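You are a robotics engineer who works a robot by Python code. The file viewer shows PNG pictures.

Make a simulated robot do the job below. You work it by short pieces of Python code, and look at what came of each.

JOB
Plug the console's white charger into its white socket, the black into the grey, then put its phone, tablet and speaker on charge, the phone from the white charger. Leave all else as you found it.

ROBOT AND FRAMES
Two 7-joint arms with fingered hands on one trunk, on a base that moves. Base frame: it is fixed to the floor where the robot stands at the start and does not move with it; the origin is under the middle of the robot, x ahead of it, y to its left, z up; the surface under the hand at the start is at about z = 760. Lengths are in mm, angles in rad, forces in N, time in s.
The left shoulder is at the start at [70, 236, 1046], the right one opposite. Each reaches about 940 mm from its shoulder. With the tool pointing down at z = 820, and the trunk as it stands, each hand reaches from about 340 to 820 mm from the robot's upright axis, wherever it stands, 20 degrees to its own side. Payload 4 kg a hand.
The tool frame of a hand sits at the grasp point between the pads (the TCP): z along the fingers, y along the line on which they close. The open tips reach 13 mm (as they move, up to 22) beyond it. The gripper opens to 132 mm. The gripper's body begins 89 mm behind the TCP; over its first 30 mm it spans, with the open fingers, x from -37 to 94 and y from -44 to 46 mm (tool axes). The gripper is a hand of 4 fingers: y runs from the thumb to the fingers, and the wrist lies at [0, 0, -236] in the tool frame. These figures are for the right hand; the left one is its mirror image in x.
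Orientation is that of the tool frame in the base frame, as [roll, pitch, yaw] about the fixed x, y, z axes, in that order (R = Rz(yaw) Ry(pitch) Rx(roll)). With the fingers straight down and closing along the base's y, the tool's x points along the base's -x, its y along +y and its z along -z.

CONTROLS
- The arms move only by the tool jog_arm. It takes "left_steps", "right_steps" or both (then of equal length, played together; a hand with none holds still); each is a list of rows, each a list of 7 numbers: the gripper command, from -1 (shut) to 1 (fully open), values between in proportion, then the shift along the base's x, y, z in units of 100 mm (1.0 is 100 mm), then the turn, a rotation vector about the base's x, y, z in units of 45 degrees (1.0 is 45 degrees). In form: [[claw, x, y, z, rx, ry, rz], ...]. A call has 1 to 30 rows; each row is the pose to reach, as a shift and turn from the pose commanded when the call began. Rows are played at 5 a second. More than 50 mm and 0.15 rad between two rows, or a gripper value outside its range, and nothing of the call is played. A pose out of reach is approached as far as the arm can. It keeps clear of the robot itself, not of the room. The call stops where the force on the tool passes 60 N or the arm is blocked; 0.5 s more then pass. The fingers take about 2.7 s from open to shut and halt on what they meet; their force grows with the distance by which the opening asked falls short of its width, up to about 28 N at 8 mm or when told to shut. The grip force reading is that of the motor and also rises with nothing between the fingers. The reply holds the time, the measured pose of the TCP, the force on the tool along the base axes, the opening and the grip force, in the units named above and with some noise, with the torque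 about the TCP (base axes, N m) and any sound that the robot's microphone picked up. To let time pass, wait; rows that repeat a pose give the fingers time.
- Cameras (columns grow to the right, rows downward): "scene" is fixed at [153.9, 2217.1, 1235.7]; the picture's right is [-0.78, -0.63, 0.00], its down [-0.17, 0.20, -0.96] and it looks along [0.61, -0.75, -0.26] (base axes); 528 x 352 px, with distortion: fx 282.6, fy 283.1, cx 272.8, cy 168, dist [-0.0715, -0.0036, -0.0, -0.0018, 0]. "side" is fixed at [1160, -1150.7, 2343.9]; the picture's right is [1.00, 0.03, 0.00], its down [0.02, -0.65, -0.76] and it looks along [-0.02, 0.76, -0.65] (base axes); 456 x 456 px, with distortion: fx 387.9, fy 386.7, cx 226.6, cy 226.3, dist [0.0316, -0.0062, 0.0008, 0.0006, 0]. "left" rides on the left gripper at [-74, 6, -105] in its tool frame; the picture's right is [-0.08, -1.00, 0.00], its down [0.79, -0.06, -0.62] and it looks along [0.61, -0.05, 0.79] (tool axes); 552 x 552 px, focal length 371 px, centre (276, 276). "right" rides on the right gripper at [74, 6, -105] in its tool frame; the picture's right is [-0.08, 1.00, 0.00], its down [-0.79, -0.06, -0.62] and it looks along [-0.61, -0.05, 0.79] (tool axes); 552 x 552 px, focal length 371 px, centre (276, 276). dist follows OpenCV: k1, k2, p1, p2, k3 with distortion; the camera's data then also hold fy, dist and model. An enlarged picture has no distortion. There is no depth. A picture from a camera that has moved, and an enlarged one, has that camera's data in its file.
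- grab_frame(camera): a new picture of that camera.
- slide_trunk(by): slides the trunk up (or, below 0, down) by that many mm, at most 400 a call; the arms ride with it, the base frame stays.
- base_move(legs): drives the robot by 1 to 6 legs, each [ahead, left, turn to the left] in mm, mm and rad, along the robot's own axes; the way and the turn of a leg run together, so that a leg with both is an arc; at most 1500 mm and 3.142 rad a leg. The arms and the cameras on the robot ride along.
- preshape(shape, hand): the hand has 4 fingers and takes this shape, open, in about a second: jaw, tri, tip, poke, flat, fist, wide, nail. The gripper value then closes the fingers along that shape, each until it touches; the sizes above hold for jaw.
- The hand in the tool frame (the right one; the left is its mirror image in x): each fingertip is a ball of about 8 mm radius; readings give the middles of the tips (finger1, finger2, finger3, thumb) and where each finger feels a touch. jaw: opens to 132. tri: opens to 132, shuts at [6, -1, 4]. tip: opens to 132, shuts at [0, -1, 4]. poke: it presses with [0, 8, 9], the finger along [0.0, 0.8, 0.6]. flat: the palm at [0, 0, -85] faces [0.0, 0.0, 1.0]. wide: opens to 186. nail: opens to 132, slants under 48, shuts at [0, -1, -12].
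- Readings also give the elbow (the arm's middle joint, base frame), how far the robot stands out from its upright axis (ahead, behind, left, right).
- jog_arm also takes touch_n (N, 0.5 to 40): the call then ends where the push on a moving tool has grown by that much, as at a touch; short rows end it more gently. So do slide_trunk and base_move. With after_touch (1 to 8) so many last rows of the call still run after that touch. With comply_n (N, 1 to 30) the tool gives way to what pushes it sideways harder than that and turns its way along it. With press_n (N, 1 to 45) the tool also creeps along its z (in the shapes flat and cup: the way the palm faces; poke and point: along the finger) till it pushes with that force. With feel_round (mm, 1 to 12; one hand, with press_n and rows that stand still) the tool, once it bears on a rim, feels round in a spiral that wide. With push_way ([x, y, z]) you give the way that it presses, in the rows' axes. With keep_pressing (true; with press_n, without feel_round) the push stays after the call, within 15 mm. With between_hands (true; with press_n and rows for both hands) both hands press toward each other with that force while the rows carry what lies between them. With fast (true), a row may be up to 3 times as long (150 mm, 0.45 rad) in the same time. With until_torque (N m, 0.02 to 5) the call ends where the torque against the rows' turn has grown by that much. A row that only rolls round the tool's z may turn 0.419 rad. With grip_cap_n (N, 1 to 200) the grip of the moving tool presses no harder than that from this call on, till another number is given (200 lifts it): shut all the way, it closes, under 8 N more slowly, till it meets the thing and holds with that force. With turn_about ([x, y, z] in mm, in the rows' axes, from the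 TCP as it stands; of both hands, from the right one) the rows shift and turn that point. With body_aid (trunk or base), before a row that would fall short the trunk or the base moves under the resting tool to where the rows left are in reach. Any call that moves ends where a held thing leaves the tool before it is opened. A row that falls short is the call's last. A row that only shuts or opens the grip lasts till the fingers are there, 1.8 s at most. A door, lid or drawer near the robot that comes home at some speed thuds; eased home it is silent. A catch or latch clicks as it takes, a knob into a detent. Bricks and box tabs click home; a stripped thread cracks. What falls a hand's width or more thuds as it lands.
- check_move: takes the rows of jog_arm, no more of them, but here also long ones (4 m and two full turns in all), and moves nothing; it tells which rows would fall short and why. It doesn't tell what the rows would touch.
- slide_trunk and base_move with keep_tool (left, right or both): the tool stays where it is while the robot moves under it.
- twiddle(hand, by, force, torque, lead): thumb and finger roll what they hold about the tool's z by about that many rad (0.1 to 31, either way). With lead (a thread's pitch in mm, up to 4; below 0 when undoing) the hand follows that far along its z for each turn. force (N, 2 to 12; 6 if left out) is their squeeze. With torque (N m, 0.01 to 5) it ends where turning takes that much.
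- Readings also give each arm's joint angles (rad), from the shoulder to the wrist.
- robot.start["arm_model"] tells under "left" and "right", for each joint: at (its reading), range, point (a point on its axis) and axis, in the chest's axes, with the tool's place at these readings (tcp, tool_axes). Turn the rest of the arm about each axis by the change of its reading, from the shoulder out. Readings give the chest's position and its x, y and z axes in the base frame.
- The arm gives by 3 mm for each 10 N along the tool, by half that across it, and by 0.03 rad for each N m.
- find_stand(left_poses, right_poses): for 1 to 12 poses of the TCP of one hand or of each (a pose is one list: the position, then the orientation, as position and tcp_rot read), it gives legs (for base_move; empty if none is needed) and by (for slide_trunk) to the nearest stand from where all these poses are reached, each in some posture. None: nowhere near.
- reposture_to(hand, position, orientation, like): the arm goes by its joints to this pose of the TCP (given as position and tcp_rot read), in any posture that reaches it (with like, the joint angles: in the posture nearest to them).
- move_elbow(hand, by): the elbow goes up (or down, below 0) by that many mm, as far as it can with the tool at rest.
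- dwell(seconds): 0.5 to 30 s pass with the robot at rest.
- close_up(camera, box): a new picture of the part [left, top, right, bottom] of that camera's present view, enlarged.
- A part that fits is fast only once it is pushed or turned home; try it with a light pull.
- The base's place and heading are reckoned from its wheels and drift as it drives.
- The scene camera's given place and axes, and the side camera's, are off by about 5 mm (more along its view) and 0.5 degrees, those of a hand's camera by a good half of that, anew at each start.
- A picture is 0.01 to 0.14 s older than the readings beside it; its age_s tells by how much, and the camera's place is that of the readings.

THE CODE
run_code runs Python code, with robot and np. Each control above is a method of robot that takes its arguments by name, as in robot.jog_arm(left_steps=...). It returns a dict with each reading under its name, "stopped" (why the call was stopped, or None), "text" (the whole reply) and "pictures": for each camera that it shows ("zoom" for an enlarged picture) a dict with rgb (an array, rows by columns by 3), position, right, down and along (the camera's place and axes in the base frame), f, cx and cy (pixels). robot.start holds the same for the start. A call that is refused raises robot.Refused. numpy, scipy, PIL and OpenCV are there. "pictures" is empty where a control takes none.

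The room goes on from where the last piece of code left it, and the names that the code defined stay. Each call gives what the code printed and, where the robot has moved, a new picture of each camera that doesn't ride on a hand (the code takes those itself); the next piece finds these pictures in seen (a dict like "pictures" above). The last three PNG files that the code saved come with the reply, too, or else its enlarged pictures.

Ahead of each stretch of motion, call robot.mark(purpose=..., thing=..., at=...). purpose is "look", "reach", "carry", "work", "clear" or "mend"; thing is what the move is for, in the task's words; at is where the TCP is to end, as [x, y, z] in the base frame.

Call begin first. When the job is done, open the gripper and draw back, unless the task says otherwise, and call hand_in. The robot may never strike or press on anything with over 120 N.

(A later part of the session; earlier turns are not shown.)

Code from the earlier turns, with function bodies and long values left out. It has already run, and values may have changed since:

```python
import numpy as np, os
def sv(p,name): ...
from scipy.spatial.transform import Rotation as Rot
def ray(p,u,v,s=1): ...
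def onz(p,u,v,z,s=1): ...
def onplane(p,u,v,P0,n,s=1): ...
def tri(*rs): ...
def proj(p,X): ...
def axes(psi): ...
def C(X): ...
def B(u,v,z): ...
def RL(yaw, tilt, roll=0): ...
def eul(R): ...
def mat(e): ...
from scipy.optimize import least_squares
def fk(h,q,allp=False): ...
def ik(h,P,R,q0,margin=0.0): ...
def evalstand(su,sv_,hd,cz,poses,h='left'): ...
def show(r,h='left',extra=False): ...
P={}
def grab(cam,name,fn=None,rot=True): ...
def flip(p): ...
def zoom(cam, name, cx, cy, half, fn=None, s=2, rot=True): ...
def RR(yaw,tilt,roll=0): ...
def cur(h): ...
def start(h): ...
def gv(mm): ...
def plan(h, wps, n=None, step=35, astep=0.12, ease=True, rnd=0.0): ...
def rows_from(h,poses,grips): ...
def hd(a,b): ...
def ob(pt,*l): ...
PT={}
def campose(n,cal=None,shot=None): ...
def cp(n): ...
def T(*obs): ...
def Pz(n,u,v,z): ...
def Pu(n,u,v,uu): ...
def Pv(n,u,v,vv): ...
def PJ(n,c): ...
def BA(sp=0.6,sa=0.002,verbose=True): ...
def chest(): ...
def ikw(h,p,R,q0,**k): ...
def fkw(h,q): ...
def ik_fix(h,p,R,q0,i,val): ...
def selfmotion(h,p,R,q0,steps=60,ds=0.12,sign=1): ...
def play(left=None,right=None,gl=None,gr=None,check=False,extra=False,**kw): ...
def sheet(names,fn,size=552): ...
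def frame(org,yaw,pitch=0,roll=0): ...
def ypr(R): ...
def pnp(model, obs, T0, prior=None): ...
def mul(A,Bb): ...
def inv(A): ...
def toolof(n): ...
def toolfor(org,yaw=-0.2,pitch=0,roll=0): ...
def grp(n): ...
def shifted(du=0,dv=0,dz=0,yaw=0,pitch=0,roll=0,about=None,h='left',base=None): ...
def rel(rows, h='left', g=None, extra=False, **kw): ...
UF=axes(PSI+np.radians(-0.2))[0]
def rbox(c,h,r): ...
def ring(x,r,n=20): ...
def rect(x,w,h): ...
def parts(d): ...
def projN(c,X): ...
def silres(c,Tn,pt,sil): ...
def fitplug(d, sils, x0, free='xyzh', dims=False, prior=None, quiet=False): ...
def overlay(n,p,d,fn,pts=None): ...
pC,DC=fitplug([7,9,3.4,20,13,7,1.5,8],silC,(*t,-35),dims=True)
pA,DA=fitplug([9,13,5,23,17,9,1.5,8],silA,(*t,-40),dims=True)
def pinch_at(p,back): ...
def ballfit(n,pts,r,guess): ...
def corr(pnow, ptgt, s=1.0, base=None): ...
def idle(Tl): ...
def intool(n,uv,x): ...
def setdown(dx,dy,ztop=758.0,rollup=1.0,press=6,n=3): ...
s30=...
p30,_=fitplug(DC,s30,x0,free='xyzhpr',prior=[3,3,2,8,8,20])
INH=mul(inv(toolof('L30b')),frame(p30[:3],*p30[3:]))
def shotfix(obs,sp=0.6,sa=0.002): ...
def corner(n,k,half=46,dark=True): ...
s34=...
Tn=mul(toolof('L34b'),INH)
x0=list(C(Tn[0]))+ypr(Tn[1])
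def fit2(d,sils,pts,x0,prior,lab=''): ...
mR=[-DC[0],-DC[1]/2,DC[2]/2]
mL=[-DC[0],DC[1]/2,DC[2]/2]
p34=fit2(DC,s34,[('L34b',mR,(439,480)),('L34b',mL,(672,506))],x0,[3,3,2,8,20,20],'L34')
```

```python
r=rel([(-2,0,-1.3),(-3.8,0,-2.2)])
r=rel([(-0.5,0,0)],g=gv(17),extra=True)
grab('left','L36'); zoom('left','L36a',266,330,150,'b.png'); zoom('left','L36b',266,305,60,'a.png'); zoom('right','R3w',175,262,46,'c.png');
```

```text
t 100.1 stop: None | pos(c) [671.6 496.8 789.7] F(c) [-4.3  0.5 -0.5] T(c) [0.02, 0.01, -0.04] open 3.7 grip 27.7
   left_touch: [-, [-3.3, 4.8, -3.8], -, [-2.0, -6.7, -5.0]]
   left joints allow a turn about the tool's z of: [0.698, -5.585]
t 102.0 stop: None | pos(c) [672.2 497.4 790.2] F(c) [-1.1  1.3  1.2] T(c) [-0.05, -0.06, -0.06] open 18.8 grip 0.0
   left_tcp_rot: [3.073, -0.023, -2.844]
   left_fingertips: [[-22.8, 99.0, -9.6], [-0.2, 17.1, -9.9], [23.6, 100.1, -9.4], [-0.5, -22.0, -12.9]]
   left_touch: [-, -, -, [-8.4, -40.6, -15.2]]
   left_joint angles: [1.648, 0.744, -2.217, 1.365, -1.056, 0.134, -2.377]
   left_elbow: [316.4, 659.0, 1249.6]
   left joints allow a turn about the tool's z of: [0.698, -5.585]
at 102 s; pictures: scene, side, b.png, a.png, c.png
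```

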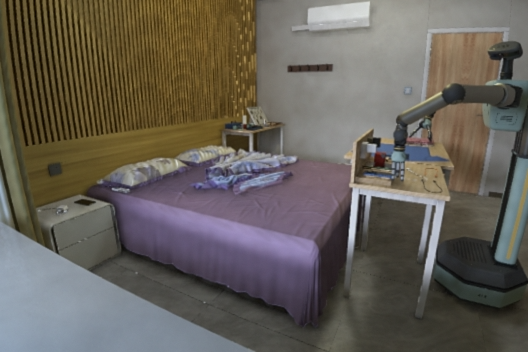

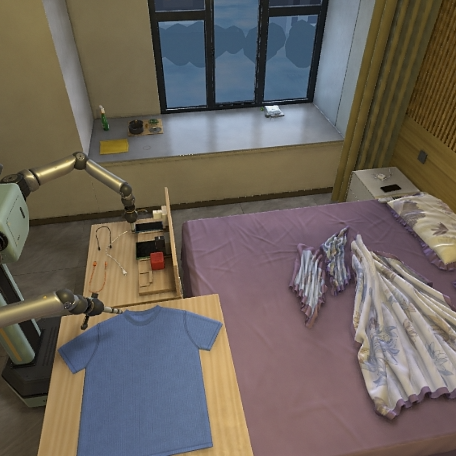

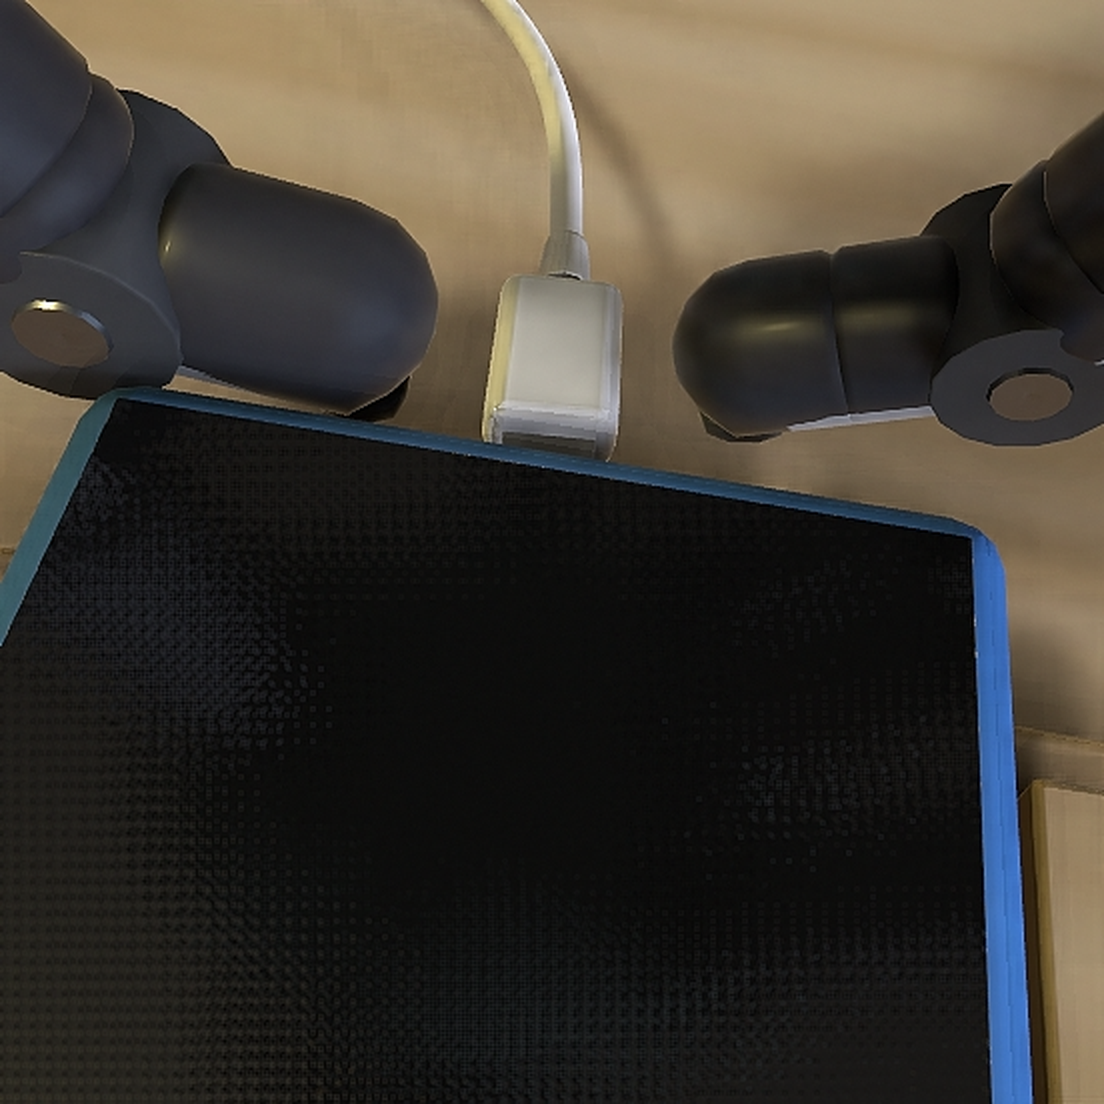

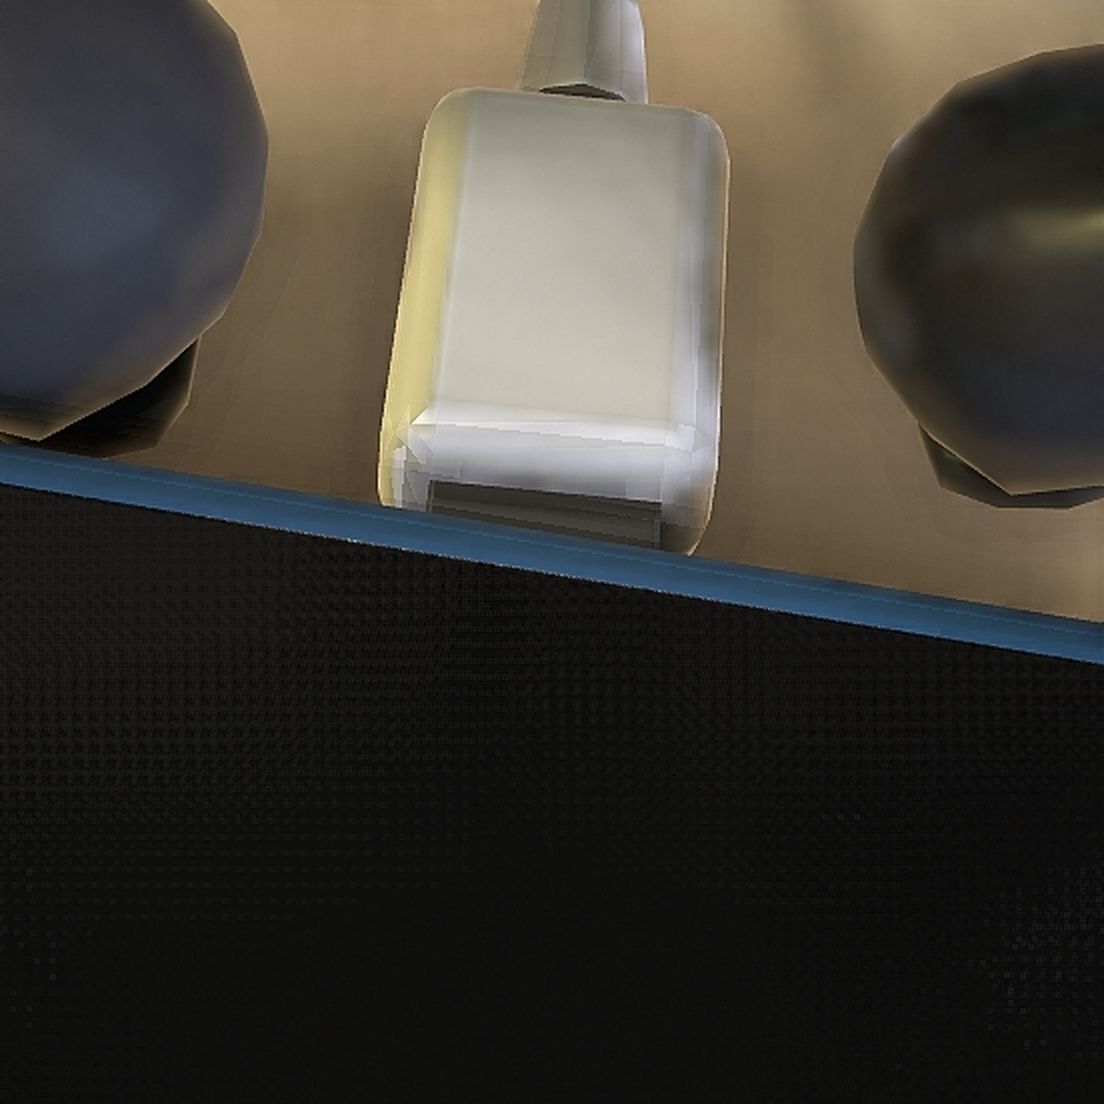

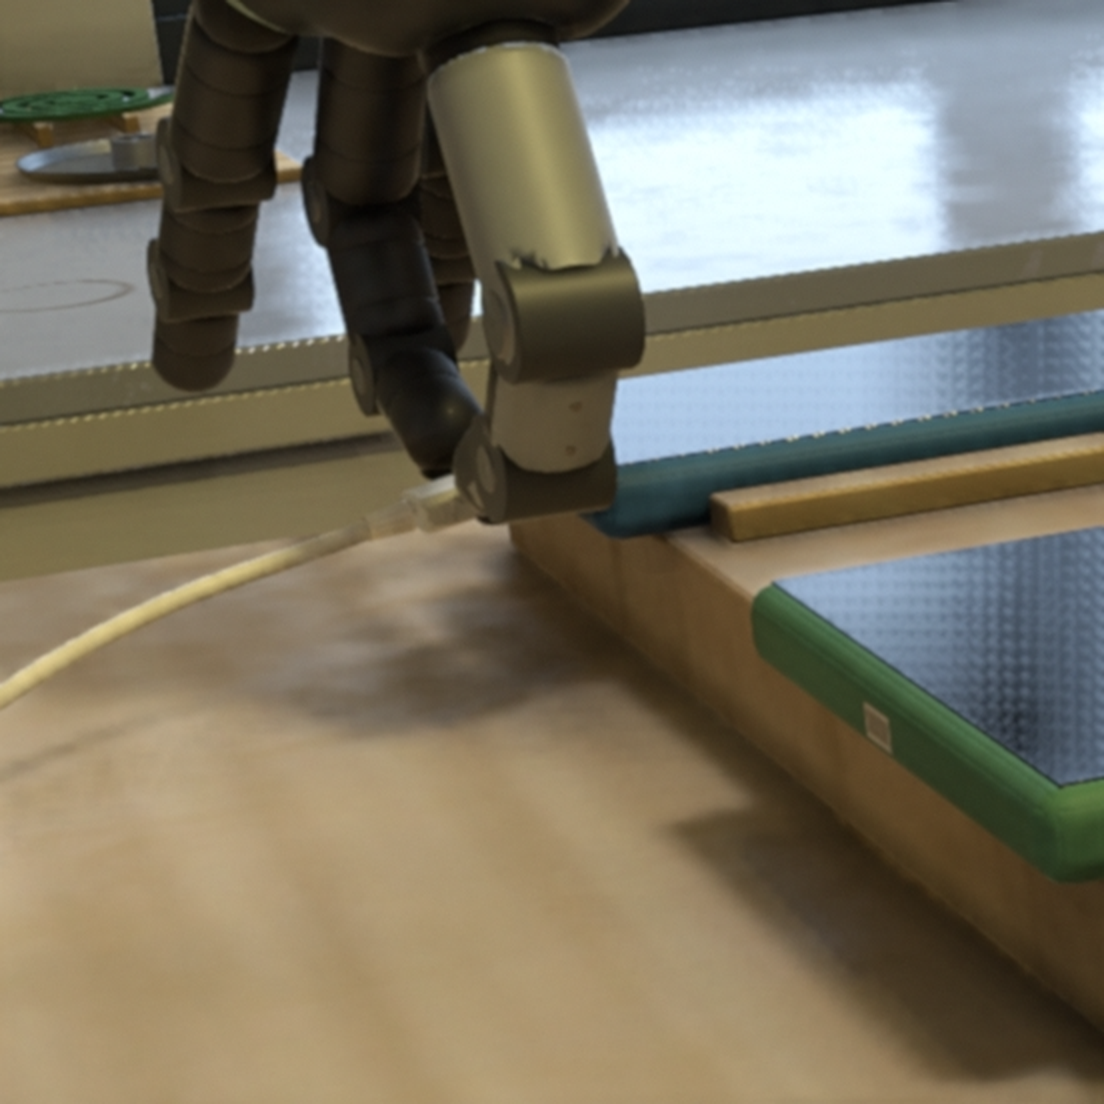

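```python
print(Pz('L36a',114,397,803.05),Pz('L36a',972,538,803.05))
s36={'L36b':{'b':[(378,475),(381,500),(400,300),(424,130),(440,100),(470,88),(590,98),(700,111),(722,130),(729,170),(723,350),(716,495),(706,535),(692,553)],'m':[(427,500),(659,530)],'r':[(538,5),(520,85),(641,15),(648,98)]}}
p36=fit2(DC,s36,[('L36b',mR,(429,481)),('L36b',mL,(660,502))],p34,[3,3,2,8,20,20],'L36'); overlay('L36b',p36,DC,'a.png')
Tt=toolof('L36b'); print(C(Tt[0]),ypr(Tt[1]))
```

```text
[686.6 459.3 803. ] [686.6 530.8 803. ]
L36 fit rms 1.28 pose [686.42, 495.73, 797.53, 5.33, 8.09, -0.12] sd [0.24, 0.04, 0.36, 0.12, 0.3, 0.52]
[672.2 495.7 790.4] [np.float64(-175.82), np.float64(1.25), np.float64(176.2)]
at 102 s; pictures: a.png
```

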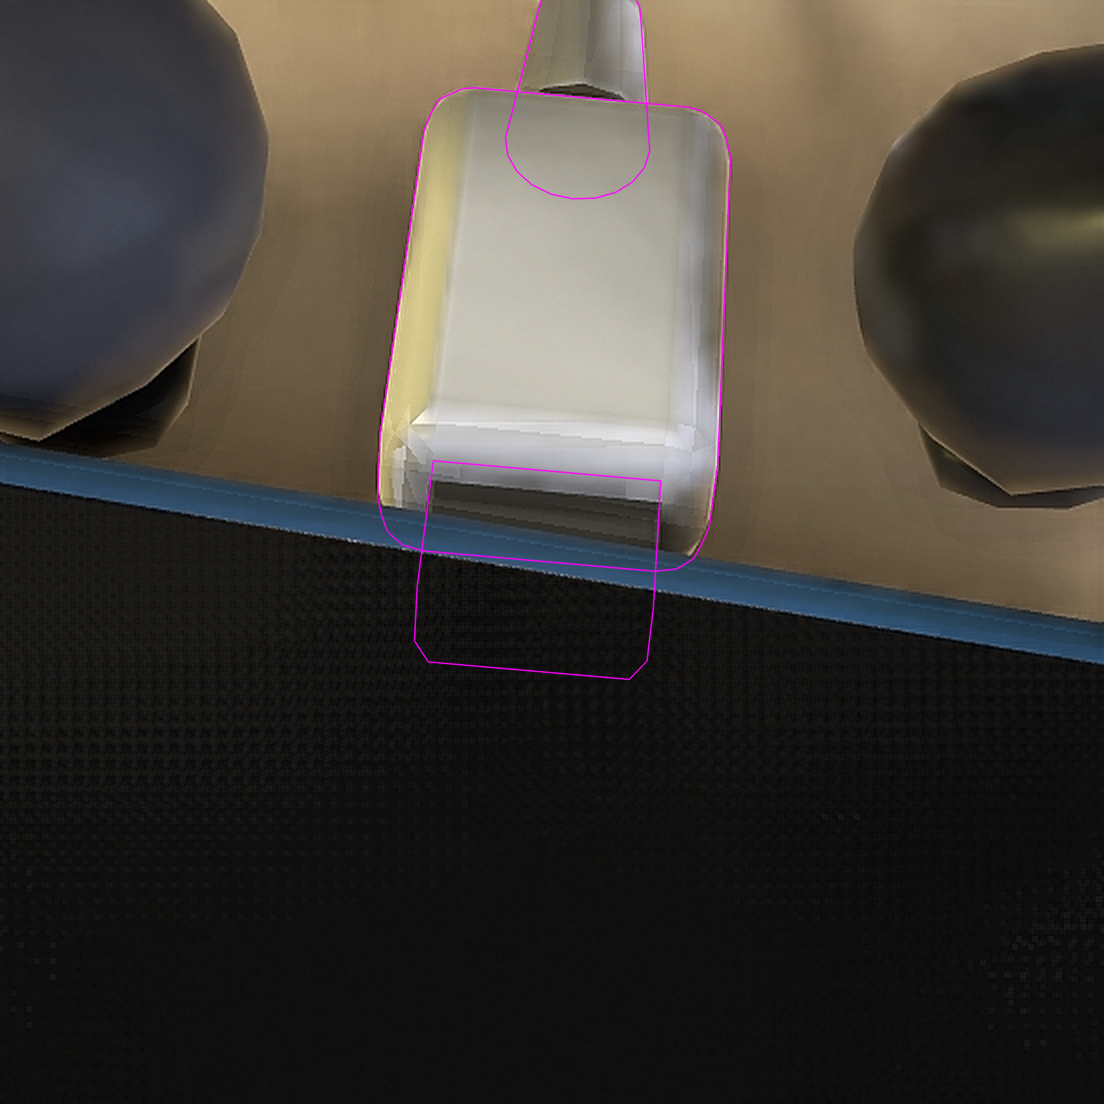

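```python
r=rel([(-5,0,0,0,0,0),(-7.5,0,-3,0,-3,1),(-8.9,0.2,-8.0,0,-7,2.2)])
grab('left','L37'); zoom('left','L37b',266,305,70,'a.png')
r=rel([(0,0,0)],g=-1,grip_cap_n=28,extra=True)
grab('left','L38'); zoom('left','L38a',266,330,150,'b.png'); zoom('left','L38b',266,305,70,'c.png');
```

```text
t 103.1 stop: None | pos(c) [665.5 496.7 781.5] F(c) [0.3 0.6 0.8] T(c) [0.02, 0.02, 0.01] open 18.5 grip 0.0
   left joints allow a turn about the tool's z of: [0.873, -5.585]
t 104.4 stop: None | pos(c) [665.4 496.7 781.9] F(c) [ 0.1 -0.6 -0.4] T(c) [-0.03, -0.0, 0.0] open 7.6 grip 28.0
   left_tcp_rot: [3.089, 0.099, -2.808]
   left_mean force: [0.09, -0.06, 0.4]
   left_fingertips: [[-22.5, 93.1, -3.7], [0.2, 8.9, -13.1], [22.6, 94.3, -4.3], [0.6, -14.2, -14.3]]
   left_touch: [-, [-0.1, 4.9, -13.2], -, [0.1, -7.4, -13.1]]
   left_joint angles: [1.627, 0.859, -2.175, 1.531, -0.981, -0.052, -2.306]
   left_elbow: [283.6, 686.8, 1243.1]
   right_mean force: [-0.05, 0.12, 0.23]
   left joints allow a turn about the tool's z of: [0.873, -5.585]
at 105 s; pictures: scene, side, a.png, b.png, c.png
```

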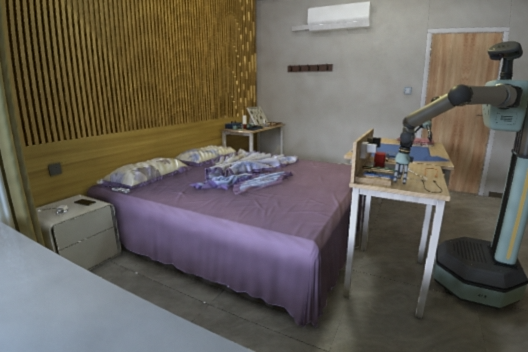

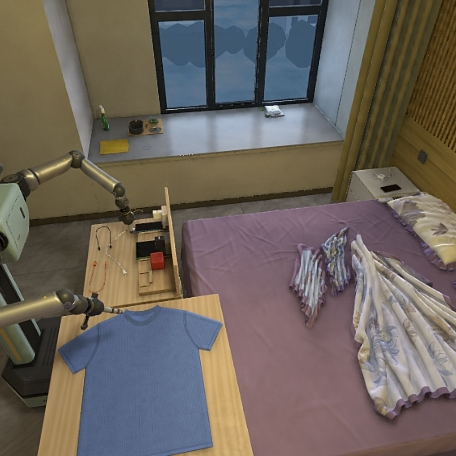

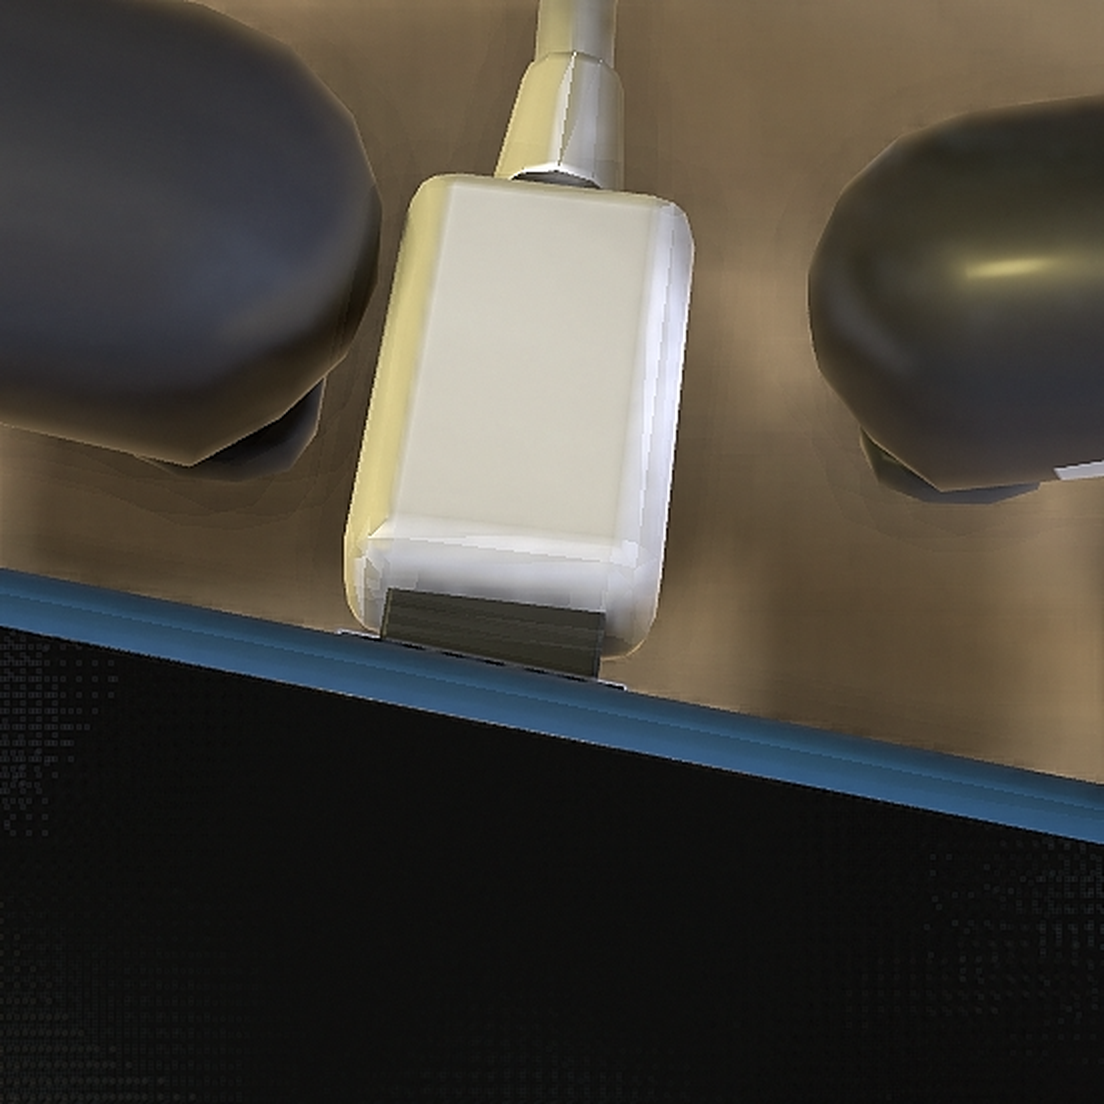

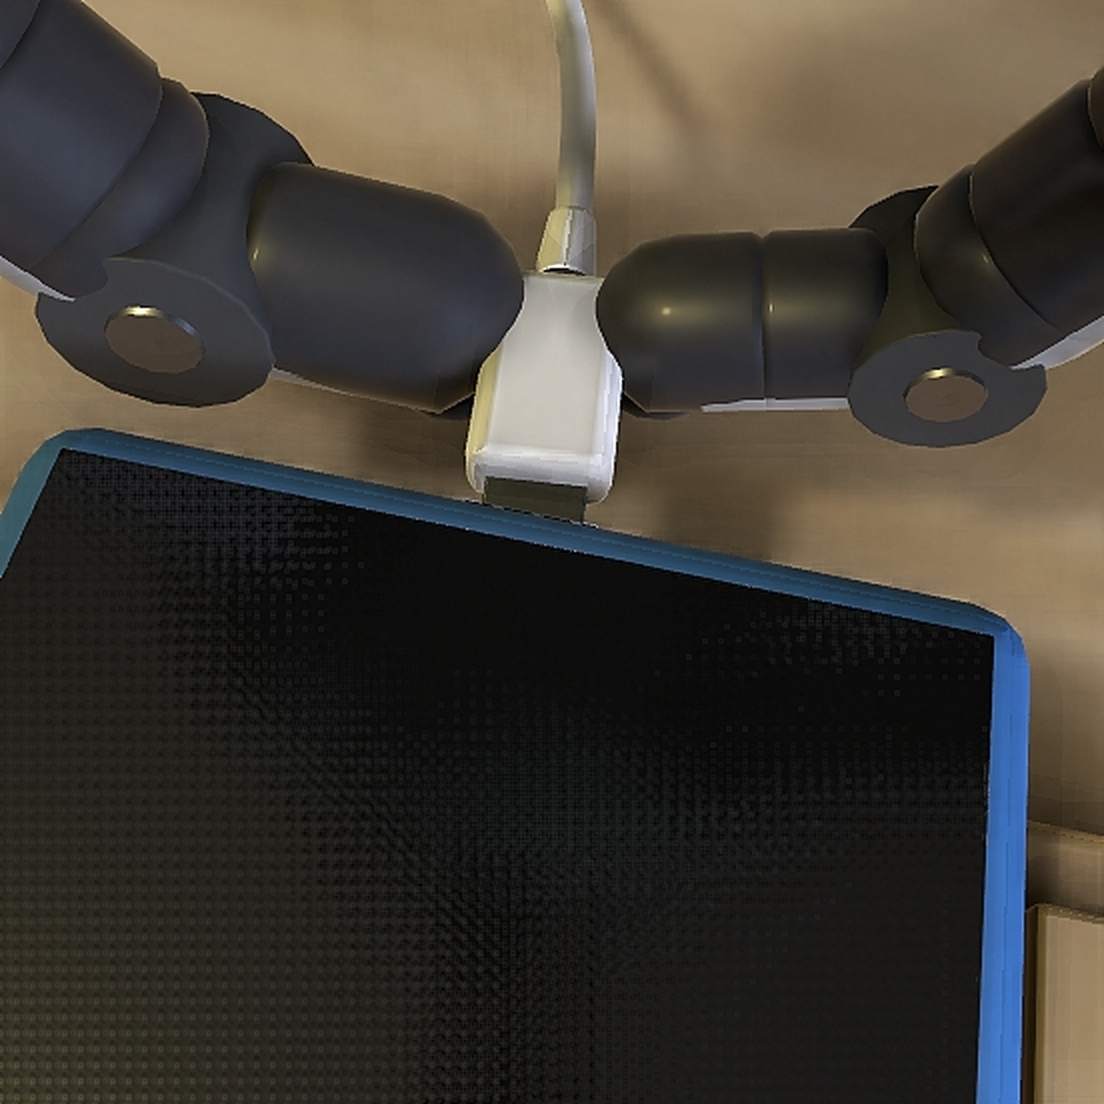

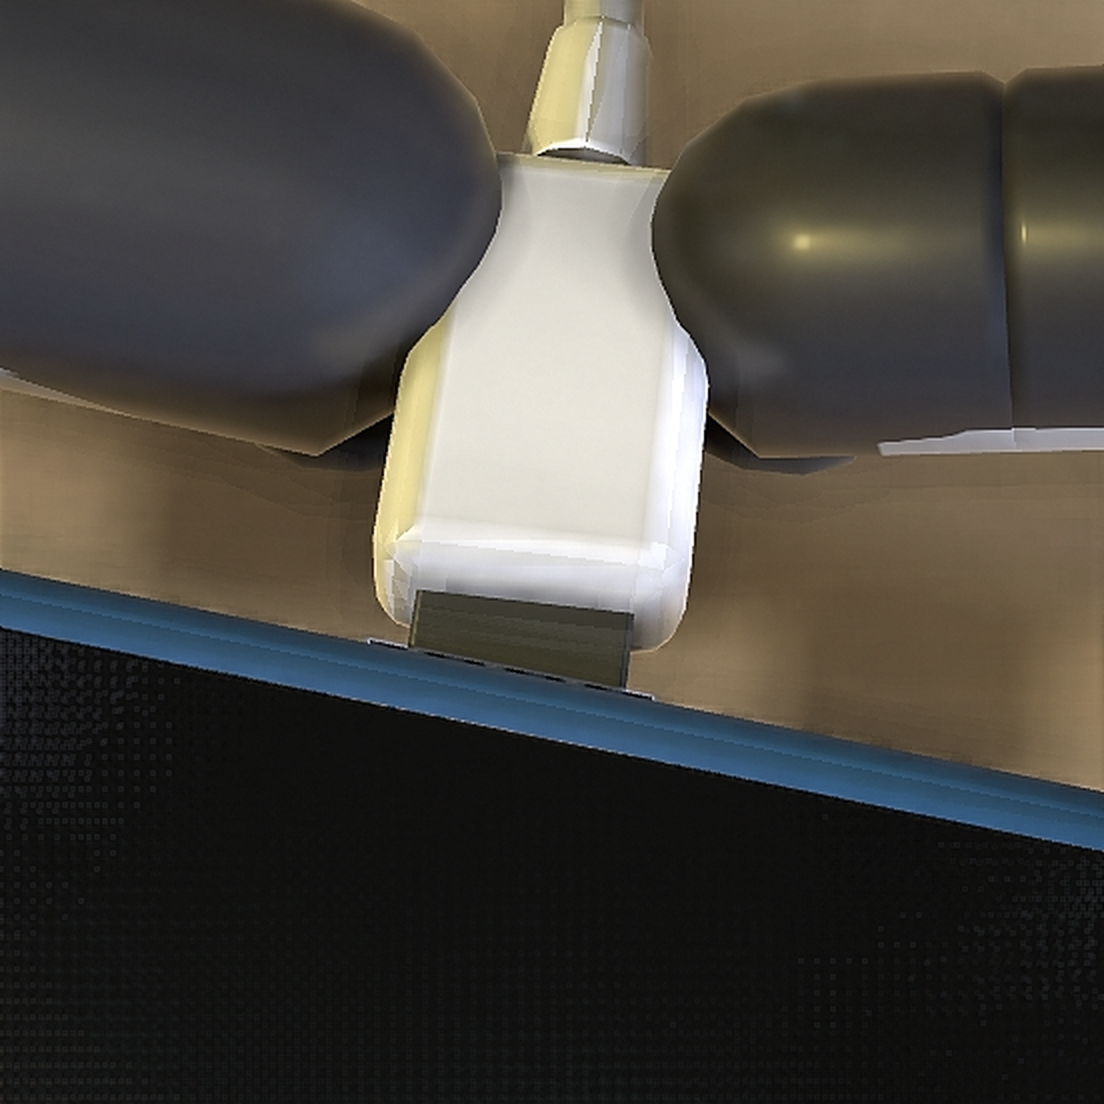

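```python
s38={'L38b':{'b':[(374,540),(378,590),(392,615),(406,624),(640,650),(668,643),(686,610),(700,480),(708,390),(400,380),(510,153),(590,161),(660,169)],'m':[(410,635),(627,675)],'r':[(557,30),(527,145),(650,48),(645,160)]}}
p38=fit2(DC,s38,[('L38b',mR,(417,591)),('L38b',mL,(633,614))],p36,[3,3,2,8,20,20],'L38')
print(Pz('L38a',62,448,803.05),Pz('L38a',994,636,803.05),Pz('L38b',368,640,798.9),Pz('L38b',654,697,798.9))
```

```text
L38 fit rms 2.0 pose [685.24, 496.13, 797.4, 5.49, 2.64, 0.7] sd [0.17, 0.05, 0.43, 0.12, 0.54, 0.72]
[686.  459.5 803. ] [686.  531.3 803. ] [681.7 490.1 798.9] [681.7 501.  798.9]
at 105 s; pictures: none, as the robot has not moved
```

```python
robot.mark(purpose='work',thing='white cable into the phone',at=B(669,497,783).tolist())
def relabout(pt,du=0,dv=0,dz=0,yaw=0,pitch=0,roll=0,n=None):
    # row (relative) that turns about a console point
    base=cur('left') if n is None else toolof(n)
    p,R=shifted(du,dv,dz,yaw,pitch,roll,about=pt,base=base)
    return tuple(C(p-base[0]))+tuple(C(Rot.from_matrix(R@base[1].T).as_rotvec(degrees=True)))
row=relabout((682,495.6,797),yaw=-1,pitch=-2.6,n='L38b'); print(np.round(row,2))
r=rel([row]*7,press_n=18,push_way=UF.tolist(),extra=True)
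grab('left','L39'); zoom('left','L39a',266,330,150,'b.png'); zoom('left','L39b',266,305,70,'c.png');
```

```text
[-0.6  0.3  0.8  0.   2.6 -1. ]
t 106.1 stop: None | pos(c) [668.1 499.2 782.1] F(c) [-19.4  -1.5   2. ] T(c) [-0.0, -0.25, -0.11] open 6.4 grip 28.0
   left_tcp_rot: [3.085, 0.048, -2.828]
   left_mean force: [-13.25, -4.34, 1.1]
   left_fingertips: [[-23.0, 77.8, 4.1], [0.4, 10.5, -11.6], [22.5, 76.8, 4.5], [0.4, -13.1, -14.3]]
   left_touch: [-, [0.2, 5.0, -12.2], -, [-0.3, -6.8, -12.6]]
   left_joint angles: [1.618, 0.805, -2.176, 1.433, -1.012, 0.031, -2.353]
   left_elbow: [300.3, 676.3, 1241.5]
   right_mean force: [0.21, 0.22, -0.01]
   left joints allow a turn about the tool's z of: [0.698, -5.585]
   heard: snap
at 106 s; pictures: scene, side, b.png, c.png
```

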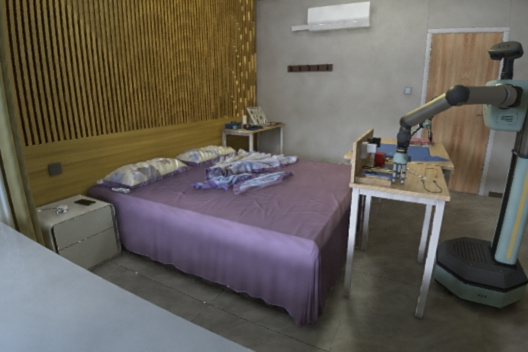

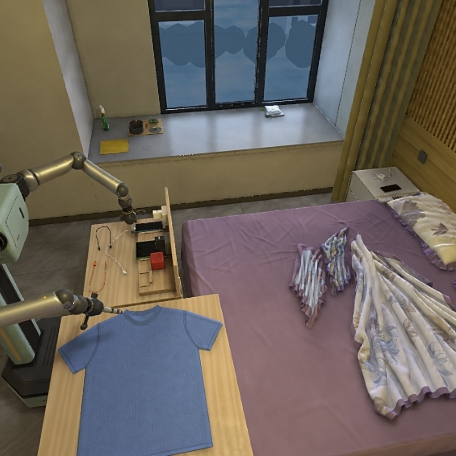

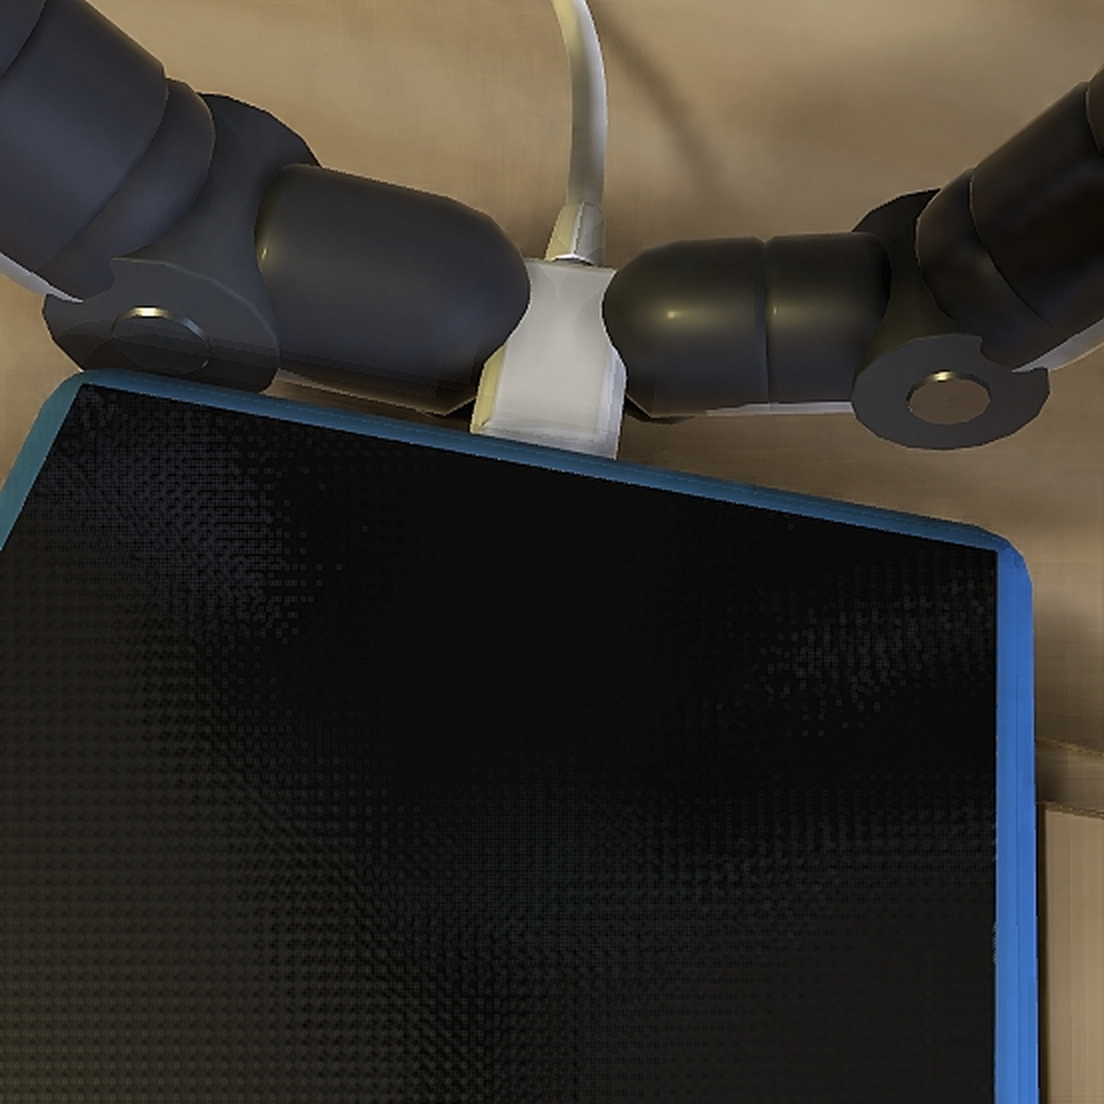

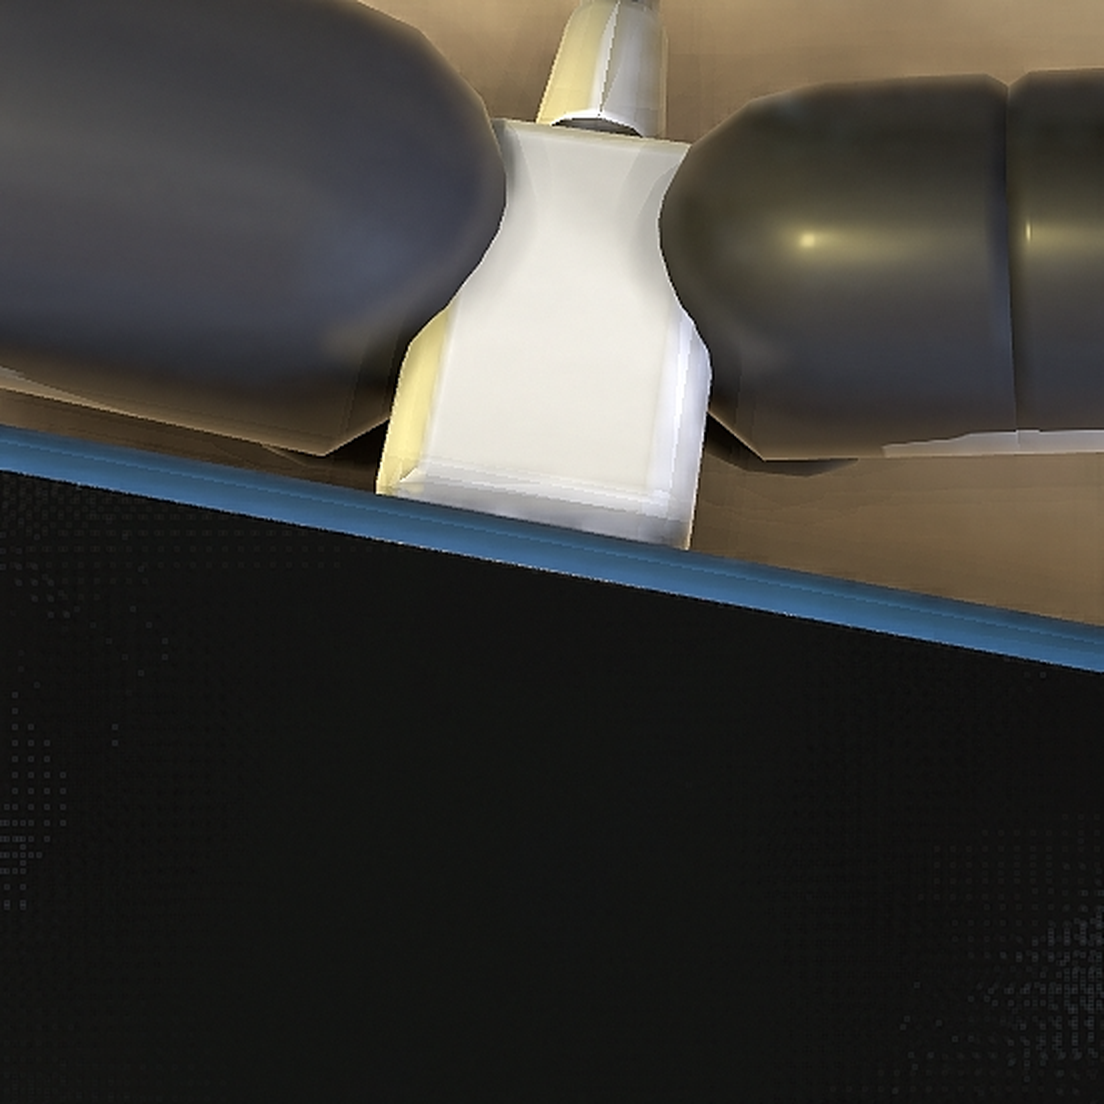

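```python
robot.mark(purpose='clear',thing='white cable at the phone',at=B(650,490,830).tolist())
rel([(-5,0,0),(-9,0,0),(-9.5,0,0),(-11,0,0),(-13,0,0)],g=[-1,-1,gv(12),gv(25),gv(27)])
grab('left','L40'); zoom('left','L40b',266,305,70,'c.png')
p=grab('right','R3x'); zoom('right','R3y',200,335,50,'a.png'); zoom('side','S5',118,258,48,'b.png');
```

```text
t 108.0 stop: None | pos(c) [664.6 497.8 783.1] F(c) [-0.   0.3 -0.8] T(c) [-0.03, -0.02, 0.0] open 23.9 grip 0.1
   left joints allow a turn about the tool's z of: [0.698, -5.585]
at 108 s; pictures: scene, side, c.png, a.png, b.png
```

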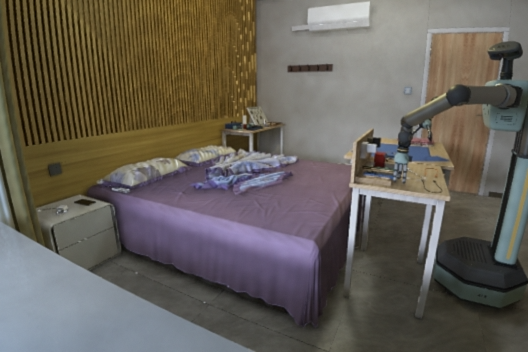

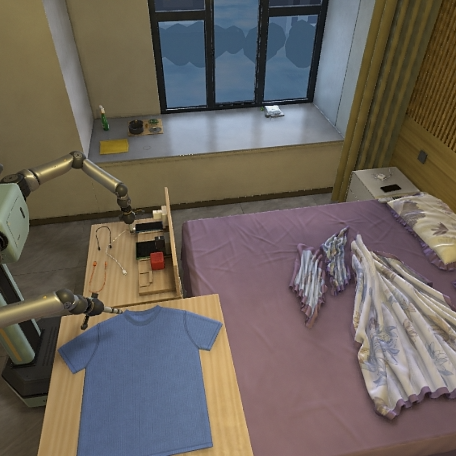

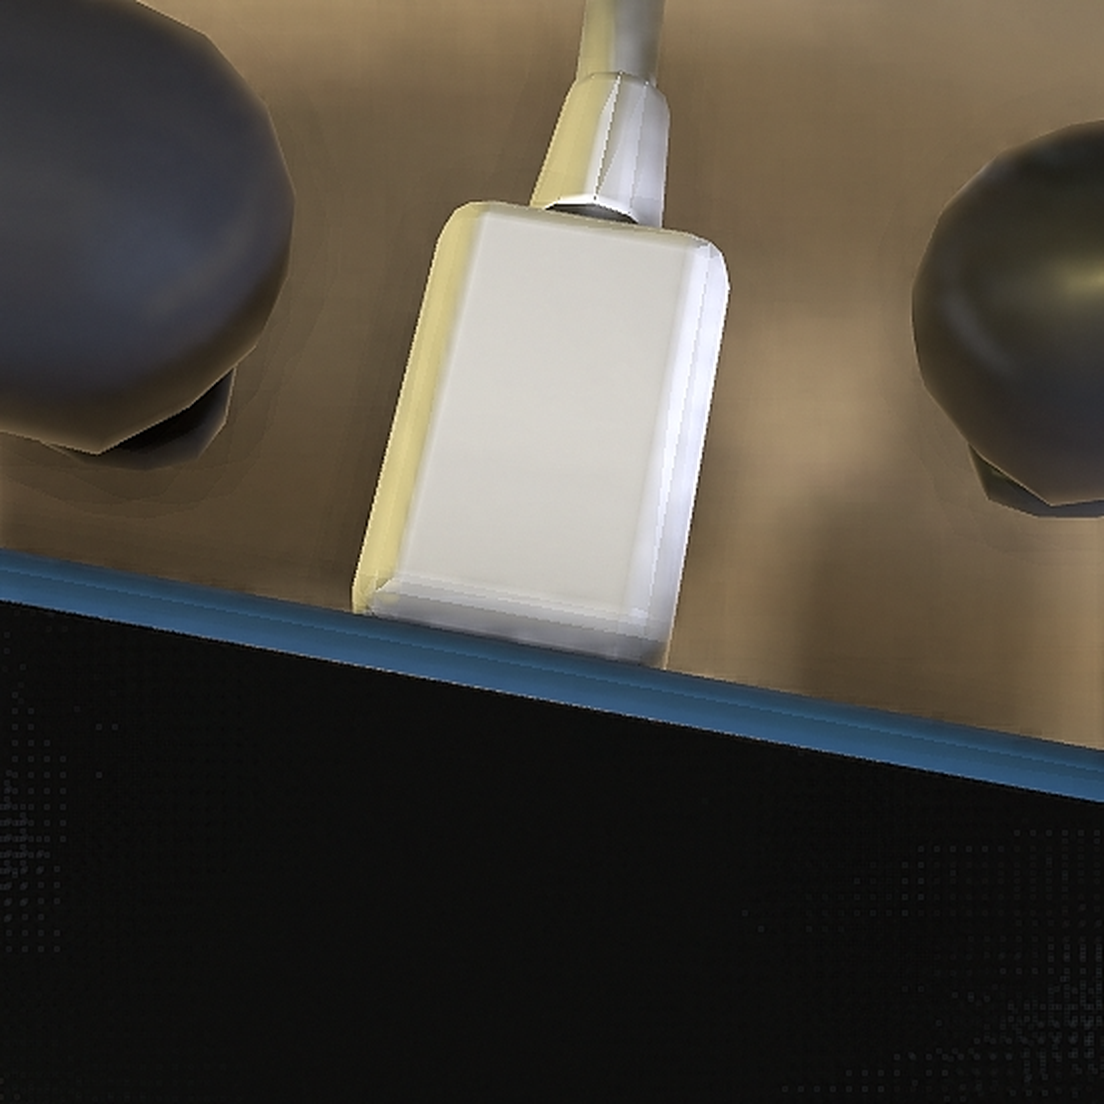

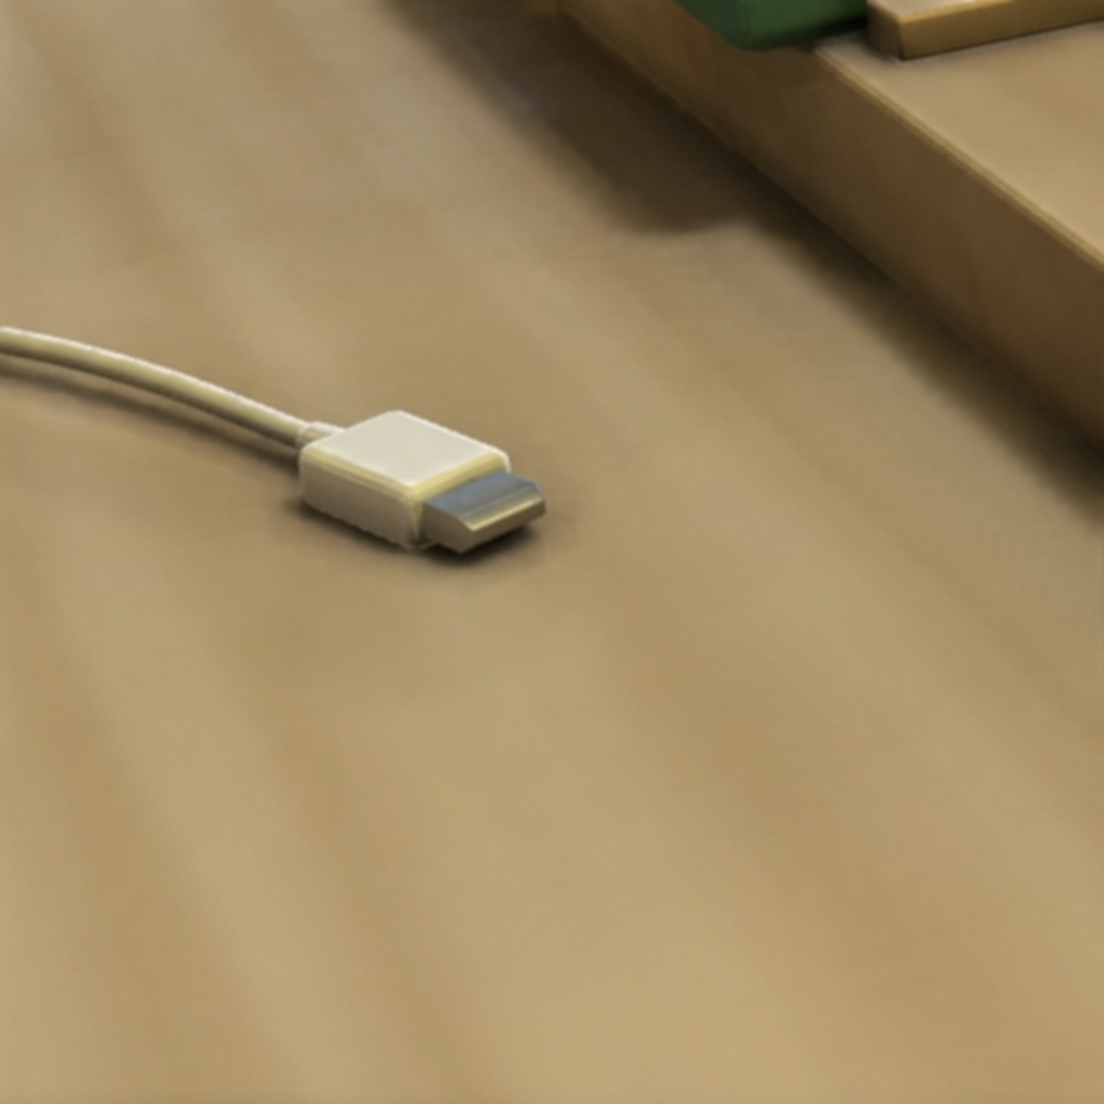

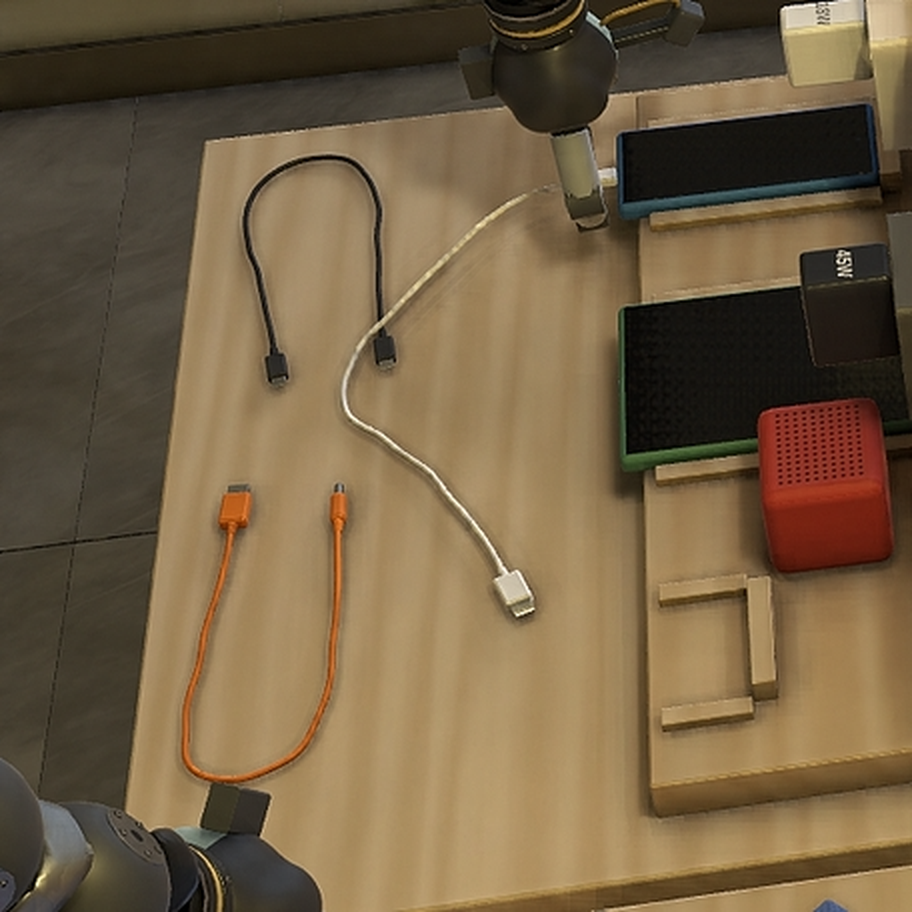

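```python
def park(n):
    for k in('position','right','down','along'): P[n][k]=P['R2'][k]
for n in list(P):
    if n.startswith('R3'): park(n)
BA(verbose=False); print(PT['wport1'],PT['tport'],PT['bportA1'])
sA={'R3y':{'b':[(300,460),(302,500),(350,523),(408,547),(395,411),(350,428),(312,444),(450,432),(505,452)],'m':[(540,485),(546,512),(505,533),(461,553),(435,542),(515,474)],'r':[(310,423),(297,440)]}}
t=Pz('R3y',505,522,766); pA1,_=fitplug(DA,sA,(t[0],t[1],766.1,-68),free='xyh')
g=pinch_at(pA1,23); print(g)
robot.mark(purpose='reach',thing='white cable, USB-A plug',at=B(g[0],g[1],757).tolist())
p0,R0_=start('left')
pl=plan('left',[(p0+B(-6,0,40),R0_),(B(625,400,850),RL(-145,0)),(B(g[0],g[1]+20,835),RL(pA1[3]-10,0)),(B(g[0],g[1],782),RL(pA1[3],0))],rnd=1.0,astep=0.125,step=32)
print(len(pl)); play(pl,gl=gv(25),extra=True)
grab('left','L41','a.png'); zoom('left','L41a',276,290,90,'b.png');
```

```text
[804.4 435.8 931.3] [682.7 295.6 796.8] [804.6 194.9 917.3]
fit rms 1.32 pose [623.17, 148.7, 766.1, -69.3, 0.0, 0.0] sd [0.13, 0.18, 0.43] 
[615.  170.2 766.1]
18
t 112.2 stop: None | pos(c) [614.5 169.5 780.5] F(c) [-0.3 -0.6  0. ] T(c) [-0.01, -0.02, 0.0] open 24.7 grip 0.2
   left_tcp_rot: [3.138, 0.002, -0.991]
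   left_fingertips: [[-23.6, 99.9, -10.7], [-0.3, 19.6, -11.7], [22.7, 102.9, -11.8], [0.4, -22.3, -12.3]]
   left_joint angles: [1.471, 0.246, -1.913, 1.461, -1.199, -0.054, 0.052]
   left_elbow: [411.3, 513.1, 1200.8]
   left joints allow a turn about the tool's z of: [3.316, -2.967]
   off aim [-0.6 -0.8 -1.5] [0.03, 0.23, -0.18]
at 112 s; pictures: scene, side, a.png, b.png
```

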